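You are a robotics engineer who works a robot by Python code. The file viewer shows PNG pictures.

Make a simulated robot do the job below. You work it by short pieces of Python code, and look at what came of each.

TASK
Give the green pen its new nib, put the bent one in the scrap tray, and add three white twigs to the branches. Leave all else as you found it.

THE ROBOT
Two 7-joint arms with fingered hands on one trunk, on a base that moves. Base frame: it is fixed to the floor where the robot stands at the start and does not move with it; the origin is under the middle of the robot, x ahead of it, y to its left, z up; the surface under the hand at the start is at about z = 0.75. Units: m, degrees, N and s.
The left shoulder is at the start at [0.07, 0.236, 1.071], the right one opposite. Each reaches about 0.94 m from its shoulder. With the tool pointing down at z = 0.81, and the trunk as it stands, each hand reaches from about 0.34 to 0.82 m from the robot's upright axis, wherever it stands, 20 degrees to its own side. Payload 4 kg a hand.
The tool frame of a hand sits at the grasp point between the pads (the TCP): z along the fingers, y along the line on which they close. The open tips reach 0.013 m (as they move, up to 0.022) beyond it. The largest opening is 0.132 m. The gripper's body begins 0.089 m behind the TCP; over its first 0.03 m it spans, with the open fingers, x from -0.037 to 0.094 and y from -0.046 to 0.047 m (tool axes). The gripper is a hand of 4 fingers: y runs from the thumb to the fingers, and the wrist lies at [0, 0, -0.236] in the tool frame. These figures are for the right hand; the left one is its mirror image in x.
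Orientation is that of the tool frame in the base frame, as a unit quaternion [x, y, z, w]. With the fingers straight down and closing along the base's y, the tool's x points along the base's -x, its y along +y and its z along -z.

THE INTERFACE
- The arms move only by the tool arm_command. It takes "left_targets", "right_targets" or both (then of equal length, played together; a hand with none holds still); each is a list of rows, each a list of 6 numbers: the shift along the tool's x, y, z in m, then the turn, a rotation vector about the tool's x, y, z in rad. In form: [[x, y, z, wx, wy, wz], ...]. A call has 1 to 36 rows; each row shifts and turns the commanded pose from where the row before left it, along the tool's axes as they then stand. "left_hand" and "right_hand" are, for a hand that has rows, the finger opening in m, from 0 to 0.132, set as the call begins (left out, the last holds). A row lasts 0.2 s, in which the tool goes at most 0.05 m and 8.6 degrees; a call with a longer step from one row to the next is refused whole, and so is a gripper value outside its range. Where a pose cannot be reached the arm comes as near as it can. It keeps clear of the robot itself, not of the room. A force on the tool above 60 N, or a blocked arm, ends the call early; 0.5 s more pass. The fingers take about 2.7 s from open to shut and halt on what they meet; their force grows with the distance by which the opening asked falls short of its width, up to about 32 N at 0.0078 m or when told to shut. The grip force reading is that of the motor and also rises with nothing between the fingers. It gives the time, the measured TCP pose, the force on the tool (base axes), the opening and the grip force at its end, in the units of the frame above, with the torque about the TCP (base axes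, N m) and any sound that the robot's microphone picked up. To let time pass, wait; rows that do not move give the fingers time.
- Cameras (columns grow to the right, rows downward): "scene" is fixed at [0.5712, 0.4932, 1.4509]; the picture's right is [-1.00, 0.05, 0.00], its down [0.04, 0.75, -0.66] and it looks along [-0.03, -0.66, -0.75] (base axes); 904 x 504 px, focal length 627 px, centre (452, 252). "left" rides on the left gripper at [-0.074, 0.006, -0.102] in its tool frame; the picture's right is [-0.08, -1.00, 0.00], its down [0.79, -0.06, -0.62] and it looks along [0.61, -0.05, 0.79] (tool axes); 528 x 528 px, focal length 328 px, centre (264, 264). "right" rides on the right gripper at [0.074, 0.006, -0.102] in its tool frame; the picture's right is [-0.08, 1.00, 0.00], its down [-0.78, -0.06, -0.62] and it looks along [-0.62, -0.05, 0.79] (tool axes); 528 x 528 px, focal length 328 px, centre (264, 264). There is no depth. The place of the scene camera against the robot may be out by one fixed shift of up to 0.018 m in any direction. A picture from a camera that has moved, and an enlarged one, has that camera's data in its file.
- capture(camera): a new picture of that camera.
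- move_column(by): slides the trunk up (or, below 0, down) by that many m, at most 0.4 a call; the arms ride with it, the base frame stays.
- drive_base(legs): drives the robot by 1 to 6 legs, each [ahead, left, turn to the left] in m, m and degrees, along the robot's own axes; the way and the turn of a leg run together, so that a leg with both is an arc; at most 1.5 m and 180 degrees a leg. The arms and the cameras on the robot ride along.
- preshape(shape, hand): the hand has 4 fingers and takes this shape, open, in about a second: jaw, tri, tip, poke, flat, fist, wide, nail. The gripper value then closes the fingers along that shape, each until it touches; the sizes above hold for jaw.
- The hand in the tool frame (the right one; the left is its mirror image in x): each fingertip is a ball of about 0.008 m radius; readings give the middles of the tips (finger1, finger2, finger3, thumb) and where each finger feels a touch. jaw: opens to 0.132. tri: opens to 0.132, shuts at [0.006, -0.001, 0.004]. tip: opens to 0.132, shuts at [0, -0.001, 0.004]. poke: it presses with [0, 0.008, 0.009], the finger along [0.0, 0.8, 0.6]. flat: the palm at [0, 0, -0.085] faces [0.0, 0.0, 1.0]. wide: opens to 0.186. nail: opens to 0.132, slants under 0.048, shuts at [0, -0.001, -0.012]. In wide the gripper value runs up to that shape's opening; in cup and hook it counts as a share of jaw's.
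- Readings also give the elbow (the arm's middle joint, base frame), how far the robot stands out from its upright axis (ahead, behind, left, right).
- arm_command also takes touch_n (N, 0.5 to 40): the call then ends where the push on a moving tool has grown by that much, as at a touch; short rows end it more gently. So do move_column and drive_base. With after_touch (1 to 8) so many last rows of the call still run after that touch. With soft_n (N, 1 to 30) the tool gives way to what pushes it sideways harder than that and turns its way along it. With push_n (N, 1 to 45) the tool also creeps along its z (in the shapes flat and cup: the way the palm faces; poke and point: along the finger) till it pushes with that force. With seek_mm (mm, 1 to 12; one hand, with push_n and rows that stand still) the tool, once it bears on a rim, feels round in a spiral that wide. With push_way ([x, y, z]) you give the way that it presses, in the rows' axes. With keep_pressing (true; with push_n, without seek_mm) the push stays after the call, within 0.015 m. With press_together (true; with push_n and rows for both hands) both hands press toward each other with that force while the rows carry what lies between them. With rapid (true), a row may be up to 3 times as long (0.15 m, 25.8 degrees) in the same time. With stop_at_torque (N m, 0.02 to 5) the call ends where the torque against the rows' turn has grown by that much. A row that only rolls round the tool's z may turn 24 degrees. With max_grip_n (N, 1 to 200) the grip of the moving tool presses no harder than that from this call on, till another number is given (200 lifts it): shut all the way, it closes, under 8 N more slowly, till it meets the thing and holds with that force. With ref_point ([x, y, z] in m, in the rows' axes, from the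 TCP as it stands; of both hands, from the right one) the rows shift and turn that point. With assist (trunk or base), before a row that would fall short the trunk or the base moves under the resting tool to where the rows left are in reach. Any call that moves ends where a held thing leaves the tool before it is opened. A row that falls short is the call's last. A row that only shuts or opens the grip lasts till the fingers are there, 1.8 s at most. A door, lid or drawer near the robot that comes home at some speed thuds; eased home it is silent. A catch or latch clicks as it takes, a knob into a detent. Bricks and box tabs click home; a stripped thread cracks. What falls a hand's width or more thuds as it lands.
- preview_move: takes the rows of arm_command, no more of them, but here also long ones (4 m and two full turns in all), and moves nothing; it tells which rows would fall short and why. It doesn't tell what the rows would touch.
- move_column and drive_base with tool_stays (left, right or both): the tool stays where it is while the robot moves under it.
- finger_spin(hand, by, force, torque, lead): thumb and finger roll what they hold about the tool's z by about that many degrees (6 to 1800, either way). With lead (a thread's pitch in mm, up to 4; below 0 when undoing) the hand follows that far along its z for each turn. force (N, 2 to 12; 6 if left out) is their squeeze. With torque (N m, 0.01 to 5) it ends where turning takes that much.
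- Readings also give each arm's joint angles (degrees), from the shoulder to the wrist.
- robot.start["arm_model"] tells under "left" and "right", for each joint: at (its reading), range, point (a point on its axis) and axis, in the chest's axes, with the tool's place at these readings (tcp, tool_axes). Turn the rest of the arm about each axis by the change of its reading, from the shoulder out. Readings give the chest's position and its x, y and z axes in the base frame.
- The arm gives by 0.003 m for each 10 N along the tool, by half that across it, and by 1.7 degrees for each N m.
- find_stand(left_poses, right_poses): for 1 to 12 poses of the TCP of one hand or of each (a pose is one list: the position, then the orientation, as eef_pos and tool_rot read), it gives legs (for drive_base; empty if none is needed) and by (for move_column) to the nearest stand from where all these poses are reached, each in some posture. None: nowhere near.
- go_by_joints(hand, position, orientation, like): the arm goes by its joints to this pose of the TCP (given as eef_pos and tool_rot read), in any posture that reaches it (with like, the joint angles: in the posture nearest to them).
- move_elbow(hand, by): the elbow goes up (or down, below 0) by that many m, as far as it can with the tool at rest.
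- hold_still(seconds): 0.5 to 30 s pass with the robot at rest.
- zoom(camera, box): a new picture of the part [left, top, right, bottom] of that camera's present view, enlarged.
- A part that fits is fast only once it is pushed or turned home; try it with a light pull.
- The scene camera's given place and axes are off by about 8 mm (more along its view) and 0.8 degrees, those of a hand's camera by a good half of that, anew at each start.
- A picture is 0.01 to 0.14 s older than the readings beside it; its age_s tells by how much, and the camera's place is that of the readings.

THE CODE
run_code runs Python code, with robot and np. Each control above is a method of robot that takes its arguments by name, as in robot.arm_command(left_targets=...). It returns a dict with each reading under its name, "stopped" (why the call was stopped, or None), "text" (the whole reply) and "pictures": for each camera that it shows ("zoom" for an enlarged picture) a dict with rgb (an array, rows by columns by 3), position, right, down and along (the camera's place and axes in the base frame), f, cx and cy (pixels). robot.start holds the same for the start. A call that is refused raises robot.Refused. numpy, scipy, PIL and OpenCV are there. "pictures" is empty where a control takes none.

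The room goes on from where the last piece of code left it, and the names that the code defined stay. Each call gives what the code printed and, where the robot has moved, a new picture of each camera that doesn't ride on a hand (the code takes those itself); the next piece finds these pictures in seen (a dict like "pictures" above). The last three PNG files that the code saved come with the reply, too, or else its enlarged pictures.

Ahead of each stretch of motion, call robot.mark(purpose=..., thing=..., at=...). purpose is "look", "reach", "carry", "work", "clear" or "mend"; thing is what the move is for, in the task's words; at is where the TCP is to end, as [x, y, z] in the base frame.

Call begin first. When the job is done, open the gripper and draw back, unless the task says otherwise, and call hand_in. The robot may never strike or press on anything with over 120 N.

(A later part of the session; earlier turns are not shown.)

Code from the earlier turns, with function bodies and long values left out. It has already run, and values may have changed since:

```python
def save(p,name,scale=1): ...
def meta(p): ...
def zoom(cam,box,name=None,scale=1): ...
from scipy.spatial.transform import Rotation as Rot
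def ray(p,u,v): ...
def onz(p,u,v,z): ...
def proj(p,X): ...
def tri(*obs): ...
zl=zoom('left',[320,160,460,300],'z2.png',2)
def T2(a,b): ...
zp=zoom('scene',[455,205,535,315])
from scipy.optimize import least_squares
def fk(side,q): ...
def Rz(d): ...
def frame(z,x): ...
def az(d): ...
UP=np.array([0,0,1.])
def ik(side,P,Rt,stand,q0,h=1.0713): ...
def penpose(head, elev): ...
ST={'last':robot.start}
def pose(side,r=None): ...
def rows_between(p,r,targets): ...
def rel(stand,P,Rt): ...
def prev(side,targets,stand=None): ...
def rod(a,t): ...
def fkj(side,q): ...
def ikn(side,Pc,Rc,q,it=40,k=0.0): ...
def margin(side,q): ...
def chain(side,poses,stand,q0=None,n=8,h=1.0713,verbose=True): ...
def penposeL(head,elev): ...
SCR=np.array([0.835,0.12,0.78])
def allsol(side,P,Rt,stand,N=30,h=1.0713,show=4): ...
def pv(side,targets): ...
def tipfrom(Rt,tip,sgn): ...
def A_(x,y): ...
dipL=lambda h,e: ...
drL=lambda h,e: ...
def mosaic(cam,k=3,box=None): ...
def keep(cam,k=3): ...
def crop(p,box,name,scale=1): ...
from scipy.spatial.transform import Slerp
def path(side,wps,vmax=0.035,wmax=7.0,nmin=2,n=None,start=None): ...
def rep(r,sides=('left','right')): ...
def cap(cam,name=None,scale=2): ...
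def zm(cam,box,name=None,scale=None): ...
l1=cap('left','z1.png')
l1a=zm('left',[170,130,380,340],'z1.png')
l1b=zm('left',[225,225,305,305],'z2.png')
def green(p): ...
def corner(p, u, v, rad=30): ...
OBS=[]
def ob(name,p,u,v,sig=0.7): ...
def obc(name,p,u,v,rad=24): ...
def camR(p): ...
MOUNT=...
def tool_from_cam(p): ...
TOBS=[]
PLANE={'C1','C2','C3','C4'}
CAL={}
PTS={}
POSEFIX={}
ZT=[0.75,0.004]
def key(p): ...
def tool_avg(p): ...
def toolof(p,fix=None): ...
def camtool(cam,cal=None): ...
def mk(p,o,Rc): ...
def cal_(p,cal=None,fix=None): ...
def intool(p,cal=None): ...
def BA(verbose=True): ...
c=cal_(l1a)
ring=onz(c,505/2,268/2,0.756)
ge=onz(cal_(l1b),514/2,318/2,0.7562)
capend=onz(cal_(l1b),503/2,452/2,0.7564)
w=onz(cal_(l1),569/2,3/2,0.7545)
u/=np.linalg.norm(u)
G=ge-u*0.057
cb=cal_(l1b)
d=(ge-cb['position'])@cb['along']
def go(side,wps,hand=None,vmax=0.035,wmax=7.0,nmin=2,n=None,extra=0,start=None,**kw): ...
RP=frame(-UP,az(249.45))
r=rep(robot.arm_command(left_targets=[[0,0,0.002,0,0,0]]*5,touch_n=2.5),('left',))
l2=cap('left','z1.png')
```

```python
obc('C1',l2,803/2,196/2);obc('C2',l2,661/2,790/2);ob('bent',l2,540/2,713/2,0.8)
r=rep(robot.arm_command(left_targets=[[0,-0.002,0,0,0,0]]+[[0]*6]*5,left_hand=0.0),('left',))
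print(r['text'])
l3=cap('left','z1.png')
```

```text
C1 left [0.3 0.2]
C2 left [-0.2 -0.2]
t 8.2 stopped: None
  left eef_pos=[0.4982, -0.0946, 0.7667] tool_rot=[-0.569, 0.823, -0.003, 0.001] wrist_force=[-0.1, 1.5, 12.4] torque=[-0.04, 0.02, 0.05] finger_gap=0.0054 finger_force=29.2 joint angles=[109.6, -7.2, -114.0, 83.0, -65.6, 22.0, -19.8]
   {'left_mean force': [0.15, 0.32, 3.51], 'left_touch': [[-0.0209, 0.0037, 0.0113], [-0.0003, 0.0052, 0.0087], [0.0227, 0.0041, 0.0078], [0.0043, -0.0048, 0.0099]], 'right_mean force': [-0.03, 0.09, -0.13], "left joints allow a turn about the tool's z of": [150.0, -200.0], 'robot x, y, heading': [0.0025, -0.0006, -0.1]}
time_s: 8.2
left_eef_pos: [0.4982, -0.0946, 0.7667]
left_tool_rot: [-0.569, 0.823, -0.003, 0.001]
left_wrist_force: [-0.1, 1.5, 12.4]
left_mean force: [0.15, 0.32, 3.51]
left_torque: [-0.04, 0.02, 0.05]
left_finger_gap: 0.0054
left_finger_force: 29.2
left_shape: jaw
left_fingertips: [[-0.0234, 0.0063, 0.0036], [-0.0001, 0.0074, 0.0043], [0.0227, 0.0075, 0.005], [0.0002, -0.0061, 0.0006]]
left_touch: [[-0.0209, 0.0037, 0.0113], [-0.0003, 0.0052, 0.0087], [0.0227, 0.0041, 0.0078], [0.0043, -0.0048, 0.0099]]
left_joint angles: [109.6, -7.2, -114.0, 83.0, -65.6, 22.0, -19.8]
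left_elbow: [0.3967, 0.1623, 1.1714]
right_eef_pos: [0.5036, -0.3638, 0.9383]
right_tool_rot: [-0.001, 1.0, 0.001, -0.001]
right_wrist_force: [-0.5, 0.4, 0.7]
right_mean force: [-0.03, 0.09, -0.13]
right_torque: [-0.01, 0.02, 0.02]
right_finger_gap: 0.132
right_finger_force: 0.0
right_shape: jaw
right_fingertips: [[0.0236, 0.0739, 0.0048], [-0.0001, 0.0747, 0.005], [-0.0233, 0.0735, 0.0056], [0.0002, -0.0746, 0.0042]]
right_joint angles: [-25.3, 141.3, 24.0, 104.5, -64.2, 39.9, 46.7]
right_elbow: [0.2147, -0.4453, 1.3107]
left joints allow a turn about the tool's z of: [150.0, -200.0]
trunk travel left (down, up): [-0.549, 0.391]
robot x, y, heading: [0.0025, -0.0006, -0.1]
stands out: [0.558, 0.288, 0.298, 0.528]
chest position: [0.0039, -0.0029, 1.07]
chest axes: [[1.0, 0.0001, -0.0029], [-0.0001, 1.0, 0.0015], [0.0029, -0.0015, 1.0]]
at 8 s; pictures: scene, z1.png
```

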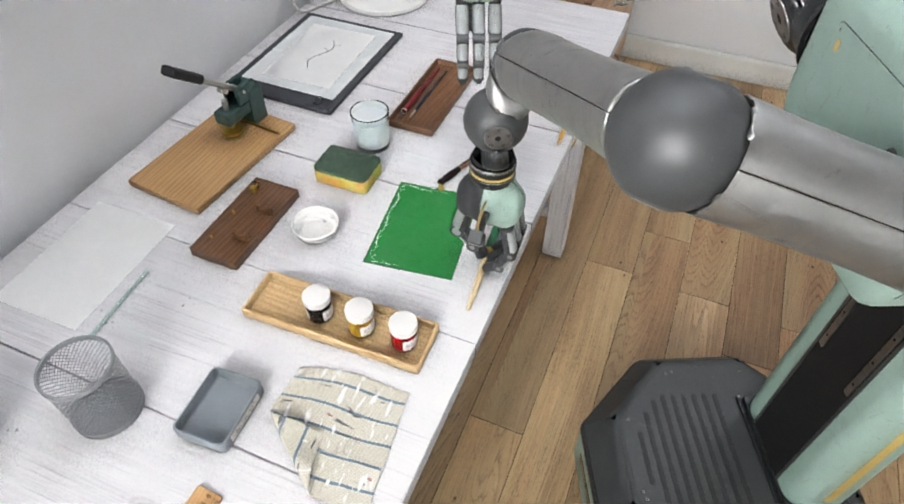

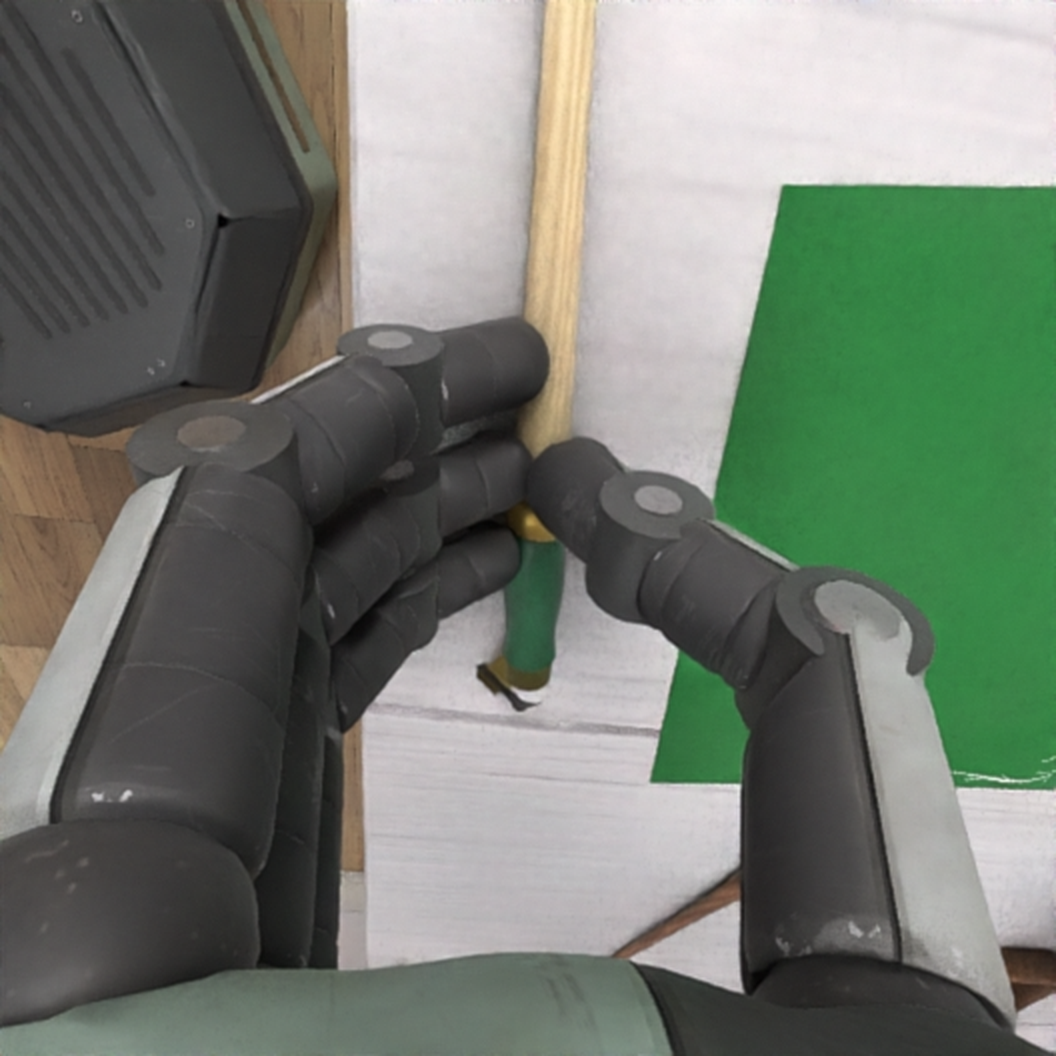

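```python
robot.mark(purpose='mend',thing='green pen',at=[0.498,-0.096,0.788])
r=rep(robot.arm_command(left_targets=[[0,0,-0.002,0,0,0],[0,0,-0.006,0,0,0],[0,0,-0.01,0,0,0],[0,0,-0.006,0,0,0]],left_hand=0.03),('left',))
r=rep(robot.preshape(shape='nail',hand='left'),('left',))
print(r['left_fingertips'])
l4=cap('left','z1.png')
```

```text
t 9.5 stopped: None
  left eef_pos=[0.4974, -0.0958, 0.7882] tool_rot=[-0.567, 0.823, -0.002, -0.001] wrist_force=[-0.1, 0.6, -0.4] torque=[-0.02, 0.02, 0.02] finger_gap=0.0301 finger_force=0.0 joint angles=[111.5, -6.7, -112.6, 83.4, -67.0, 23.8, -20.2]
   {"left joints allow a turn about the tool's z of": [160.0, -200.0], 'robot x, y, heading': [0.0025, -0.0006, -0.1]}
t 10.4 stopped: None
  left eef_pos=[0.4974, -0.0957, 0.7885] tool_rot=[-0.567, 0.823, -0.002, -0.001] wrist_force=[0.6, -0.3, 0.0] torque=[-0.01, 0.01, 0.0] finger_gap=0.1252 finger_force=0.0 joint angles=[111.6, -6.7, -112.6, 83.4, -67.1, 23.9, -20.2]
   {'robot x, y, heading': [0.0025, -0.0006, -0.1]}
[[-0.0231, 0.0997, -0.0094], [-0.0003, 0.073, 0.0065], [0.0237, 0.0944, -0.0055], [-0.0008, -0.0701, 0.0043]]
at 10 s; pictures: scene, z1.png
```

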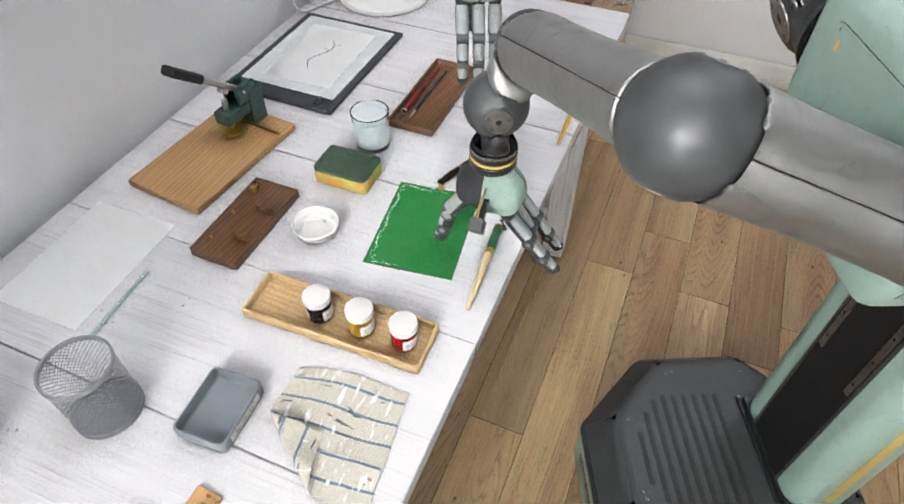

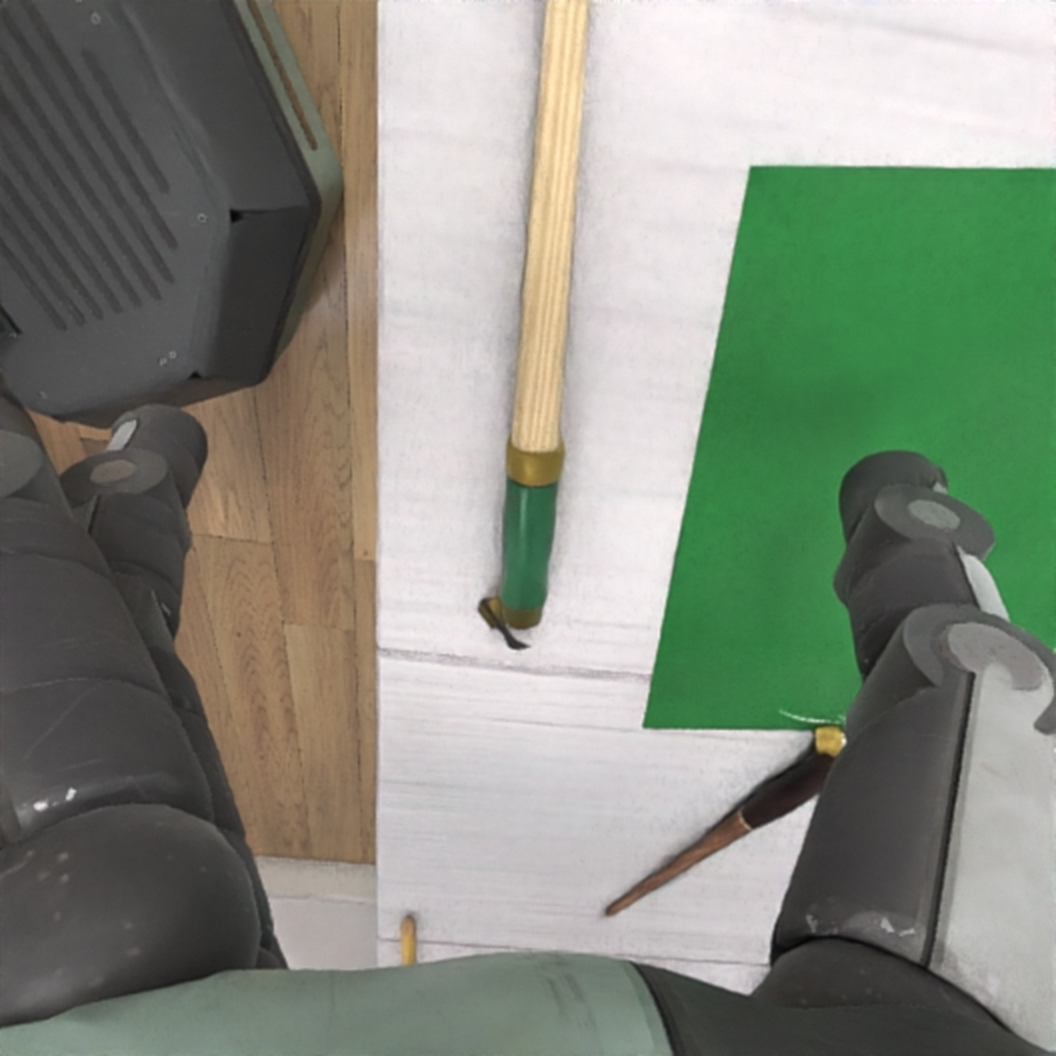

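```python
obc('C1',l4,749/2,166/2);obc('C2',l4,642/2,727/2);ob('btail',l4,609/2,912/2,1);obc('C1',l3,782/2,185/2);obc('C2',l3,650/2,782/2)
BA()
for p in(l1,l2,l3,l4):print(toolof(p)[0])
c=cal_(l4);ring=onz(c,535/2,462/2,PTS['z']+0.0072);w=onz(c,566/2,3/2,PTS['z']+0.0055);ge=onz(c,524/2,603/2,PTS['z']+0.0075)
P_,R_=toolof(l4);print([R_.T@(x-P_) for x in(w,ring,ge)])
robot.mark(purpose='reach',thing='green pen',at=[0.498,-0.096,0.758])
r=rep(robot.arm_command(left_targets=[[0]*6],left_hand=0.026),('left',))
print(r['left_fingertips'])
l5=cap('left','z1.png');z=zm('scene',[440,190,560,290],'z2.png')
```

```text
C1 left [0.8 0.3]
C2 left [0.6 0.5]
C1 left [ 0.8 -0. ]
C2 left [ 0.2 -0.1]
cost 12.5 n 30 table z 0.749
left [ 2.7  0.2 -2.4] [ 0.17 -0.44 -0.08]
right [-3.4  1.5 -2.6] [-0.06  0.14  0.  ]
scene [ 3.  13.  -2.7] [ 0.43 -0.31 -0.6 ]
left [-0.2  0.2  0.5] [ 0.   -0.   -0.01]
left [-0.2  0.2  0.1] [0.   0.01 0.  ]
left [-0.  -1.2 -0.5] [-0.   -0.02  0.02]
left [-0.1  0.4  0.2] [ 0.   -0.    0.01]
left [ 0.3 -0.1 -0.4] [-0.01 -0.   -0.02]
right [0.2 0.1 0.1] [-0.  0. -0.]
bad []
tobs [0.1 0.  0.1 0.4 0.1 0.3 0.7 0.3]
[ 0.4947 -0.1025  0.8242]
[ 0.4963 -0.0942  0.7645]
[ 0.4986 -0.0962  0.7668]
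[ 0.4987 -0.0954  0.7882]
[array([-0.0735,  0.0011,  0.0335]), array([ 0.0142, -0.0008,  0.0321]), array([ 0.0621, -0.0014,  0.0319])]
t 13.3 stopped: None
  left eef_pos=[0.4974, -0.0957, 0.7884] tool_rot=[-0.567, 0.823, -0.002, -0.001] wrist_force=[0.2, -0.1, -0.2] torque=[0.01, 0.0, 0.04] finger_gap=0.0258 finger_force=0.1 joint angles=[111.6, -6.7, -112.6, 83.4, -67.1, 23.8, -20.2]
   {'left_mean force': [-0.08, -0.13, -0.09], 'right_mean force': [0.01, -0.12, 0.17], "left joints allow a turn about the tool's z of": [160.0, -200.0], 'robot x, y, heading': [0.0025, -0.0006, -0.1]}
[[-0.0228, 0.1012, -0.0104], [-0.0003, 0.02, -0.0117], [0.0231, 0.1016, -0.0114], [0.001, -0.0239, -0.0124]]
at 13 s; pictures: scene, z1.png, z2.png
```

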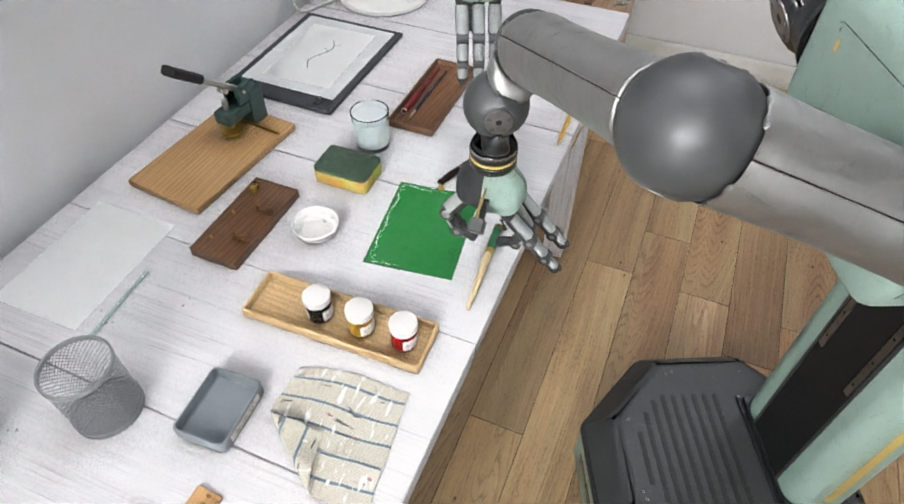

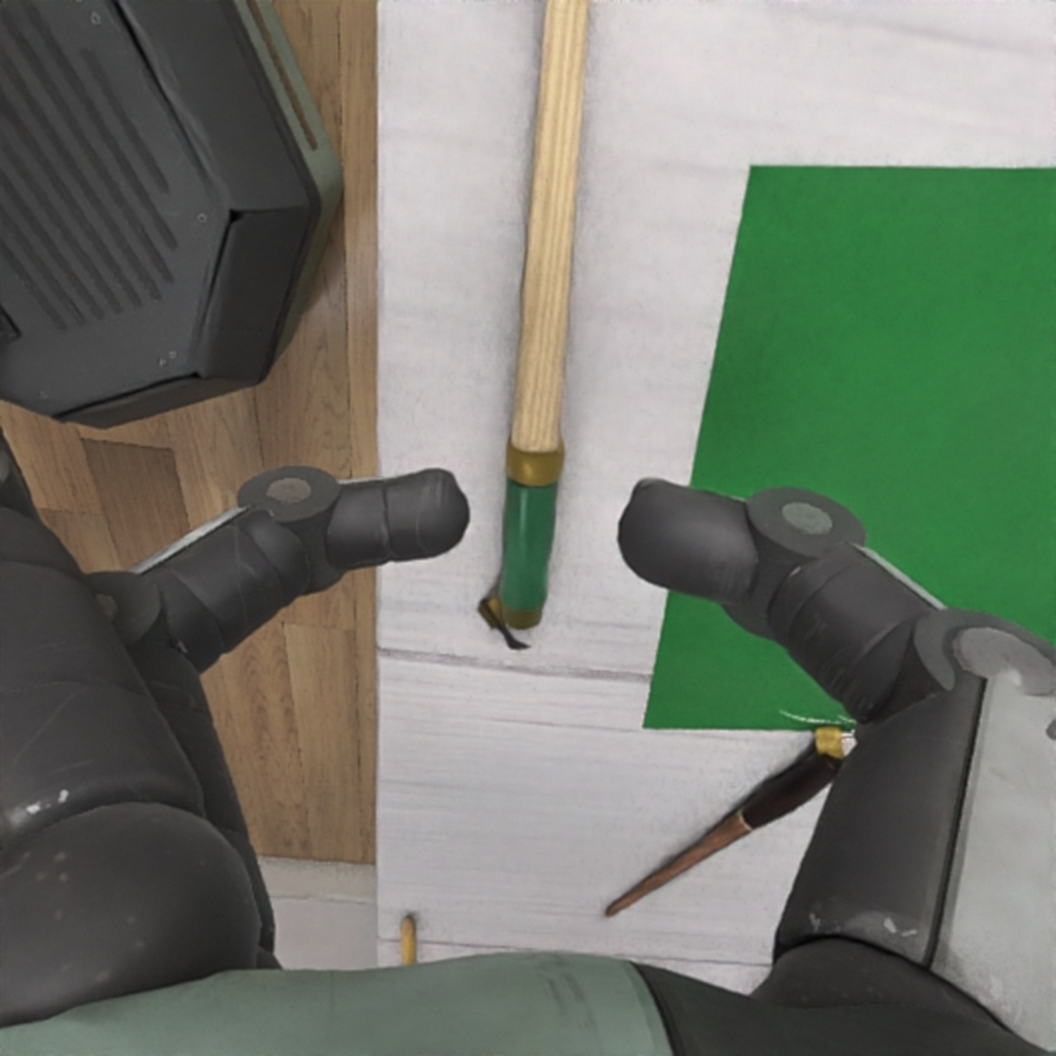

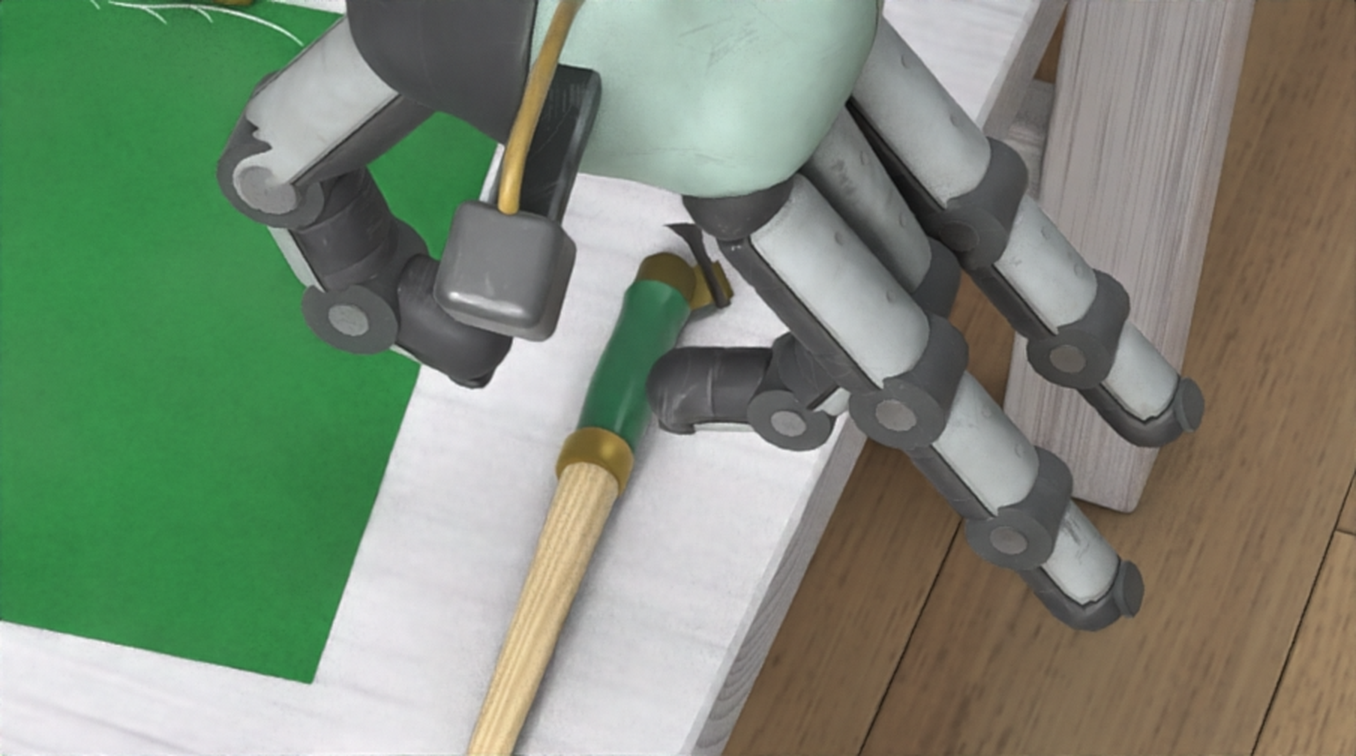

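```python
r=rep(robot.arm_command(left_targets=[[0,0.0005,0.008,0,0,0],[0,0.0007,0.014,0,0,0],[0,0,0.010,0,0,0],[0,0,0.005,0,0,0]]),('left',))
r=rep(robot.arm_command(left_targets=[[0]*6]*5,push_n=3),('left',))
l6=cap('left','z1.png')
```

```text
t 14.4 stopped: None
  left eef_pos=[0.4968, -0.0952, 0.7513] tool_rot=[-0.567, 0.823, -0.001, -0.001] wrist_force=[0.2, -0.6, -0.1] torque=[0.03, -0.01, -0.01] finger_gap=0.0264 finger_force=0.1 joint angles=[107.8, -7.4, -114.6, 82.7, -65.1, 20.6, -20.0]
   {"left joints allow a turn about the tool's z of": [150.0, -200.0], 'robot x, y, heading': [0.0025, -0.0006, -0.1]}
t 15.8 stopped: None
  left eef_pos=[0.4963, -0.096, 0.7471] tool_rot=[-0.567, 0.823, -0.002, -0.001] wrist_force=[-0.2, 0.3, 1.9] torque=[-0.01, -0.01, -0.01] finger_gap=0.0265 finger_force=0.0 joint angles=[107.3, -7.5, -114.9, 82.6, -64.8, 20.1, -20.0]
   {'left_mean force': [-0.38, 0.04, 0.3], 'left_touch': [None, [-0.0002, 0.0161, -0.0029], None, [-0.0002, -0.0237, -0.0031]], 'right_mean force': [-0.14, 0.16, 0.09], "left joints allow a turn about the tool's z of": [150.0, -200.0], 'robot x, y, heading': [0.0025, -0.0006, -0.1]}
at 16 s; pictures: scene, z1.png
```

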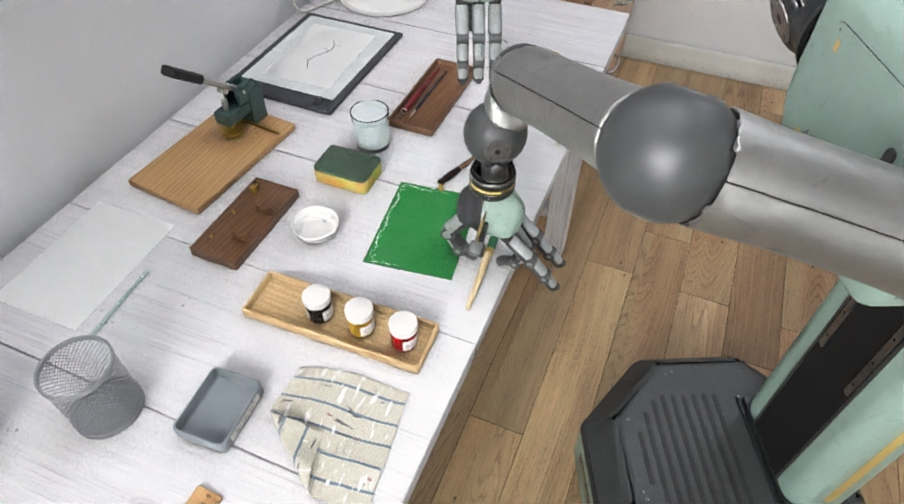

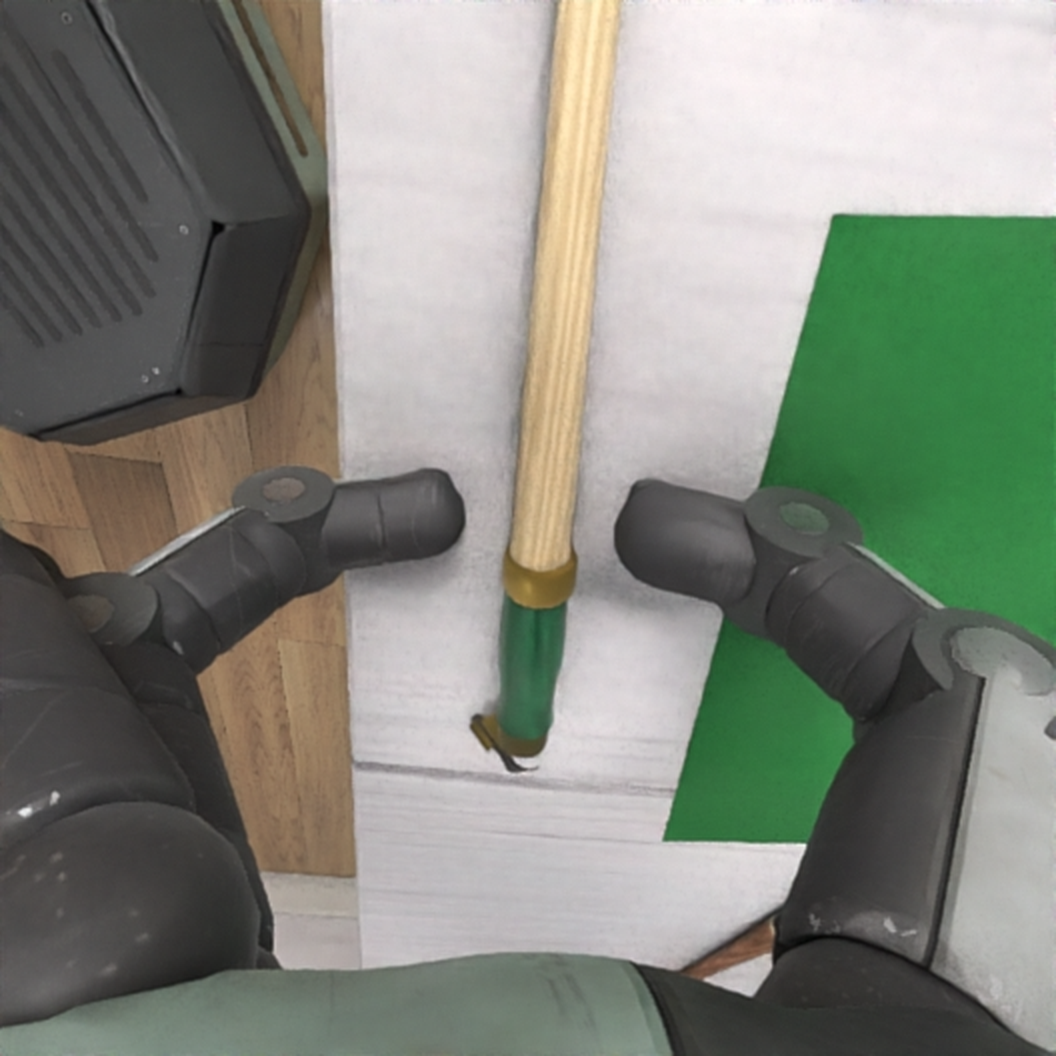

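```python
r=rep(robot.arm_command(left_targets=[[0]*6]*8,left_hand=0.0,max_grip_n=5,push_n=3),('left',))
print(r['left_fingertips'])
l7=cap('left','z1.png')
```

```text
t 18.4 stopped: None
  left eef_pos=[0.4974, -0.0958, 0.7467] tool_rot=[-0.567, 0.823, -0.002, 0.0] wrist_force=[0.6, 0.1, 2.9] torque=[0.01, -0.05, 0.02] finger_gap=0.0074 finger_force=4.4 joint angles=[107.2, -7.4, -114.9, 82.6, -64.8, 20.0, -20.0]
   {'left_mean force': [0.23, -0.31, 2.75], 'left_touch': [None, [0.0, 0.0043, -0.0097], None, [0.0001, -0.0106, -0.0087]], 'right_mean force': [-0.14, -0.03, 0.13], "left joints allow a turn about the tool's z of": [150.0, -200.0], 'robot x, y, heading': [0.0025, -0.0006, -0.1]}
[[-0.0235, 0.0844, 0.0003], [0.0008, 0.0103, -0.0108], [0.0223, 0.0831, 0.0008], [-0.0007, -0.015, -0.0131]]
at 18 s; pictures: scene, z1.png
```

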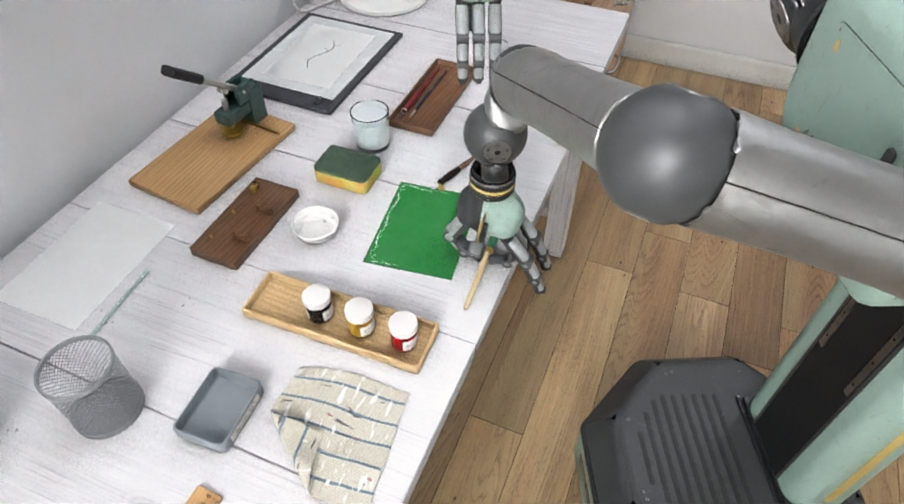

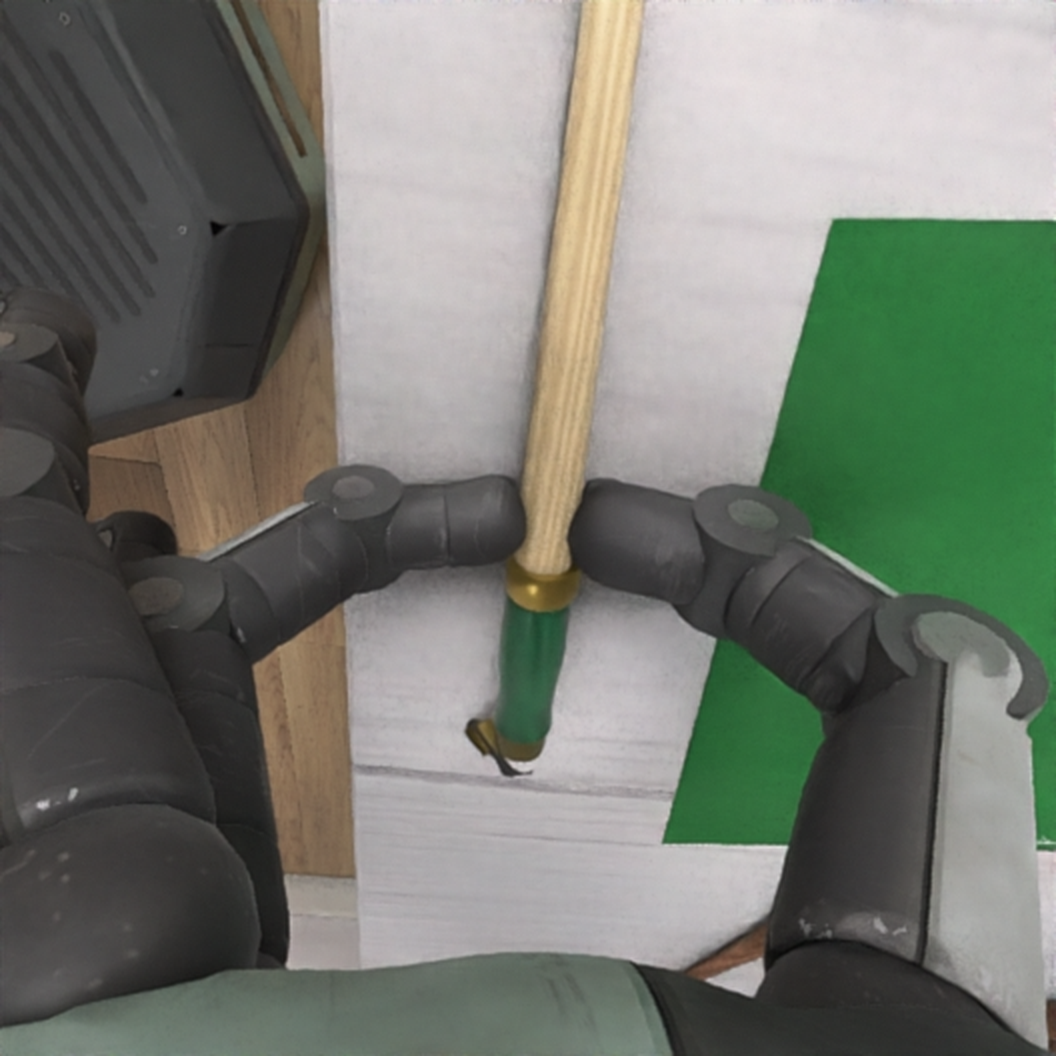

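```python
robot.mark(purpose='carry',thing='green pen',at=[0.497,-0.096,0.80])
r=rep(robot.arm_command(left_targets=[[0,0,-0.004,0,0,0]]+[[0,0,-0.008,0,0,0]]*4,max_grip_n=8),('left',))
print(r['left_fingertips'])
l8=cap('left','z1.png');z=zm('scene',[440,190,560,300],'z2.png')
```

```text
t 19.8 stopped: None
  left eef_pos=[0.4958, -0.0951, 0.781] tool_rot=[-0.567, 0.823, -0.002, -0.001] wrist_force=[0.6, 0.5, 0.1] torque=[0.0, -0.03, 0.01] finger_gap=0.0051 finger_force=7.8 joint angles=[110.5, -6.6, -112.5, 83.7, -67.1, 22.6, -20.0]
   {'left_touch': [None, [0.0042, 0.0031, -0.004], None, [0.0016, -0.0074, -0.0052]], "left joints allow a turn about the tool's z of": [160.0, -200.0], 'robot x, y, heading': [0.0025, -0.0006, -0.1]}
[[-0.0229, 0.078, 0.0039], [-0.0001, 0.0094, -0.011], [0.0229, 0.0775, 0.0037], [0.0001, -0.0138, -0.013]]
at 20 s; pictures: scene, z1.png, z2.png
```

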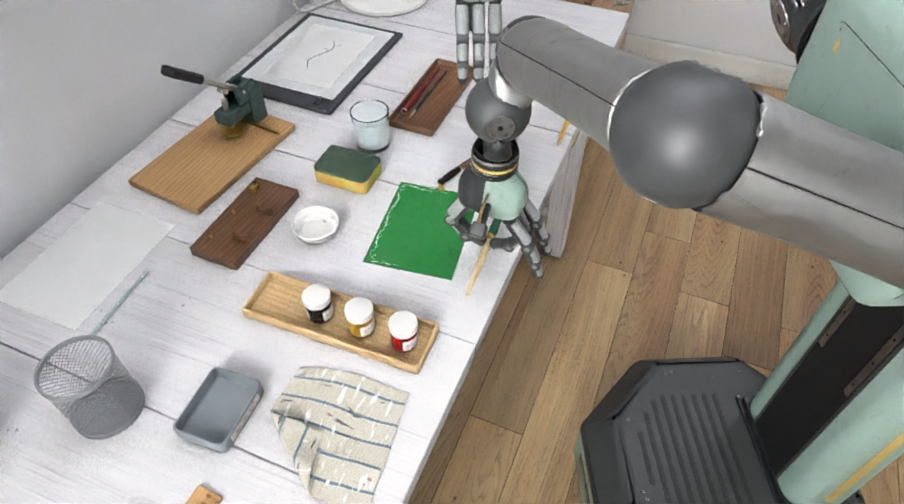

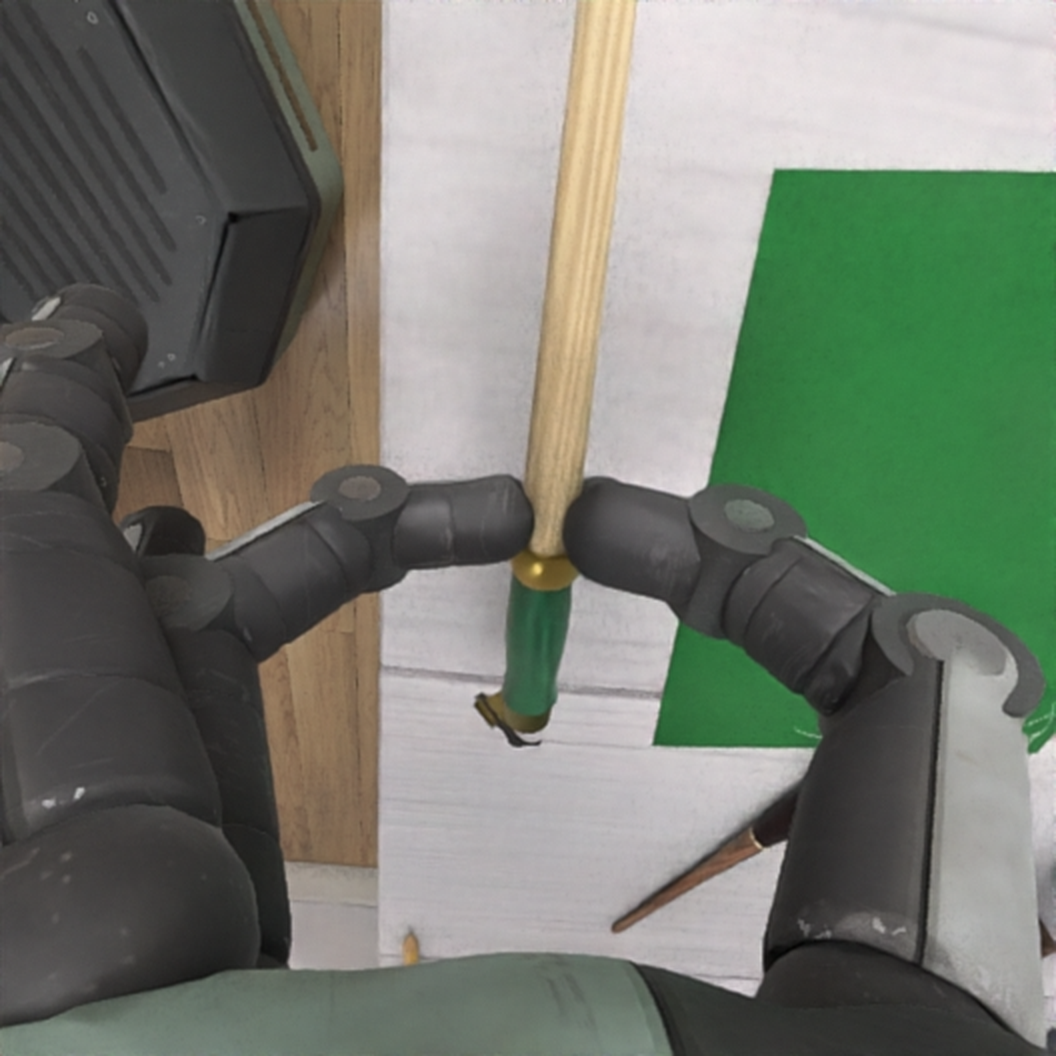

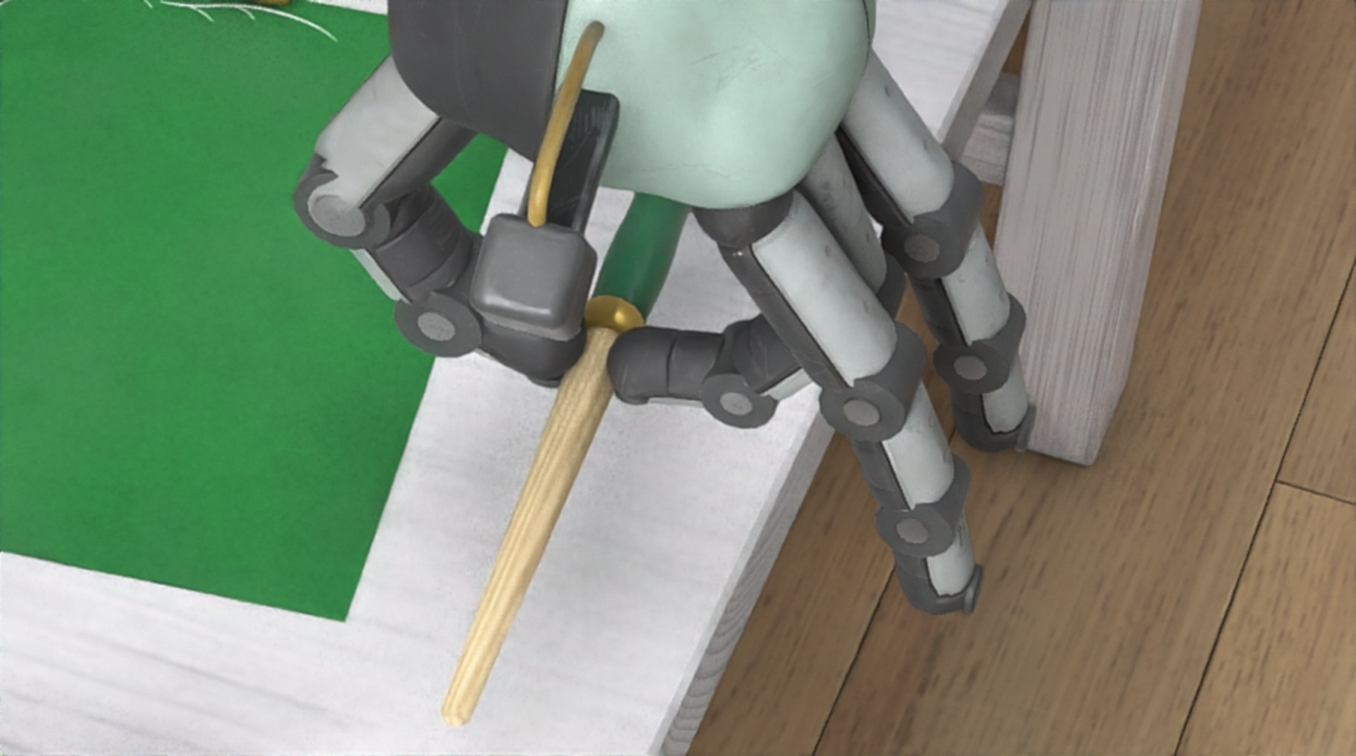

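```python
a=zm('left',[200,220,360,380],'z1.png')
r=rep(robot.hold_still(seconds=2),('left',))
print(r['left_fingertips'])
b=zm('left',[200,220,360,380],'z2.png')
```

```text
t 21.8 stopped: None
  left eef_pos=[0.4959, -0.095, 0.7808] tool_rot=[-0.567, 0.823, -0.002, -0.001] wrist_force=[-0.3, 0.2, -0.6] torque=[0.0, 0.03, 0.03] finger_gap=0.0051 finger_force=8.2 joint angles=[110.5, -6.6, -112.5, 83.7, -67.1, 22.6, -20.0]
   {'left_mean force': [-0.07, 0.07, -0.19], 'left_touch': [None, [0.0038, 0.0032, -0.0044], None, [0.0019, -0.0086, -0.0048]], 'right_mean force': [0.13, -0.07, 0.15], 'robot x, y, heading': [0.0025, -0.0006, -0.1]}
[[-0.0229, 0.078, 0.0039], [-0.0001, 0.0094, -0.011], [0.0229, 0.0775, 0.0037], [0.0001, -0.0138, -0.013]]
at 22 s; pictures: scene, z1.png, z2.png
```

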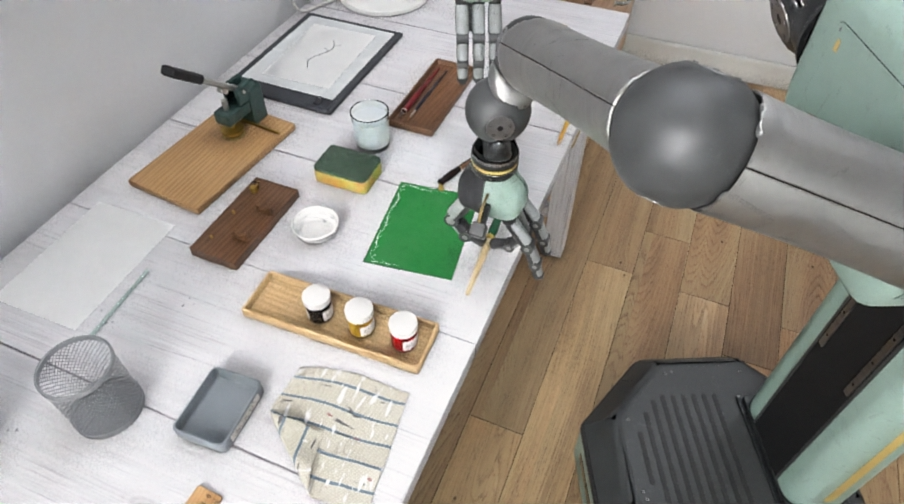

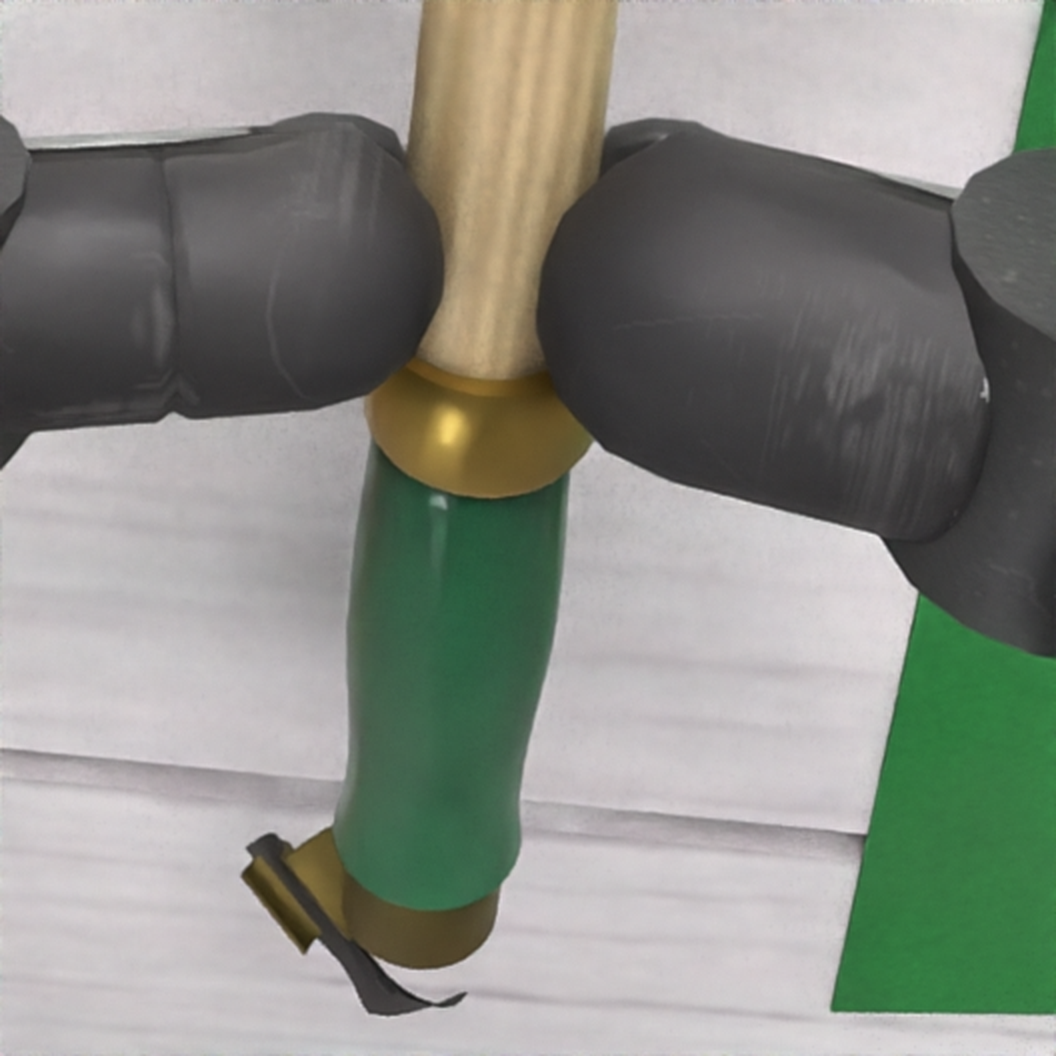

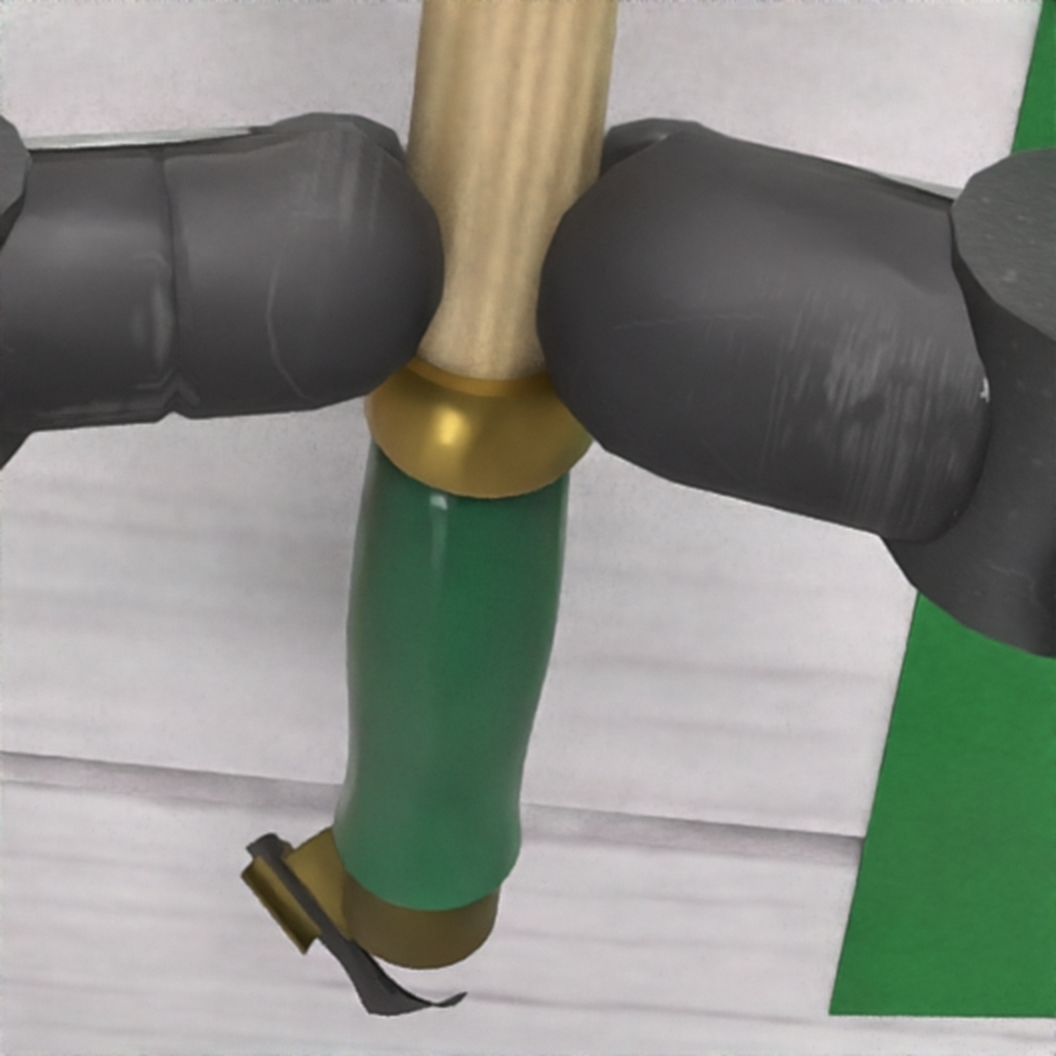

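```python
def two(wl,wr,vmax=0.03,wmax=6.0,delay_l=0,delay_r=0,sl=None,sr=None):
    a=path('left',wl,vmax,wmax,start=sl);b=path('right',wr,vmax,wmax,start=sr)
    a=[[0.]*6]*delay_l+a;b=[[0.]*6]*delay_r+b;N=max(len(a),len(b))
    return a+[[0.]*6]*(N-len(a)),b+[[0.]*6]*(N-len(b))
SW=np.array([0.375,-0.37,0.92]);RL=frame(az(-63),UP);RR=frame(-UP,az(207))
P_,R_=pose('left')
sl=Slerp([0,1],Rot.from_matrix(np.array([R_,RL])))
wl=[((0.50,-0.125,0.83),sl(0.12).as_matrix()),((0.47,-0.24,0.905),sl(0.6).as_matrix()),(SW,RL)]
wr=[((0.47,-0.39,1.01),frame(-UP,az(188))),(SW+[0.002,-0.003,0.125],RR)]
a,b=two(wl,wr,vmax=0.026,wmax=5.5);print(len(a))
print(robot.preview_move(left_targets=a,right_targets=b)['text'])
q,_=chain('left',[('w%d'%i,*w) for i,w in enumerate(wl)],(0,0,0),q0=ST['last']['left_joint angles'])
q,_=chain('right',[('w%d'%i,*w) for i,w in enumerate(wr)]+[('cap',SW+[0,0,.067],RR)],(0,0,0))
for st1 in[(0.2,0.14,28),(0.2,0.15,30)]:
    print(Rz(st1[2])@SW+[st1[0],st1[1],0])
    chain('right',[('scrap',SCR+[0.008,0.012,0],frame(-UP,az(240))),('new',(0.860,-0.2435,0.773),frame(-UP,az(247)))],st1,q0=q)
```

```text
21
every row is in reach
left fingertips at the last pose, as now bent (base frame): [[0.31, -0.411, 0.895], [0.364, -0.366, 0.919], [0.31, -0.411, 0.941], [0.384, -0.354, 0.919]]
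right fingertips at the last pose, as now bent (base frame): [[0.321, -0.318, 1.041], [0.342, -0.307, 1.041], [0.362, -0.297, 1.041], [0.409, -0.44, 1.042]]
left  w0      err 0 worst 0 marg 17 q [ 112.   -1. -107.   86.  -62.   22.  -15.] elbow [0.39 0.2  1.19]
left  w1      err 0 worst 0 marg 25 q [ 89.  14. -86. 108. -40. -15.  -0.] elbow [0.41 0.29 1.07]
left  w2      err 0 worst 0 marg 19 q [ 52.  -4. -95. 106.  27. -40. -51.] elbow [0.34 0.18 0.86]
right w0      err 0 worst 0 marg 5 q [-16. 142.  21. 102. -72.  47.  29.] elbow [ 0.17 -0.44  1.33]
right w1      err 0 worst 0 marg 5 q [  3. 142.  15. 118. -74.  53.  14.] elbow [ 0.08 -0.44  1.35]
right cap     err 0 worst 0 marg 6 q [  1. 136.  14. 124. -69.  44.  22.] elbow [ 0.09 -0.47  1.33]
[ 0.7048 -0.0106  0.92  ]
right scrap   err 0 worst 0 marg 3 q [-57. 144.  38.  94. -57.  24.  21.] elbow [ 0.68 -0.08  1.21]
right new     err 0 worst 0 marg 8 q [-23. 119. -12.  87. -54.  28. -30.] elbow [ 0.59 -0.26  1.21]
[0.7098 0.0171 0.92  ]
right scrap   err 0 worst 0 marg 6 q [-54. 141.  34.  97. -56.  24.  21.] elbow [ 0.69 -0.08  1.22]
right new     err 0 worst 0 marg 11 q [-17. 118. -20.  86. -53.  29. -32.] elbow [ 0.59 -0.25  1.21]
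at 22 s; pictures: scene
```

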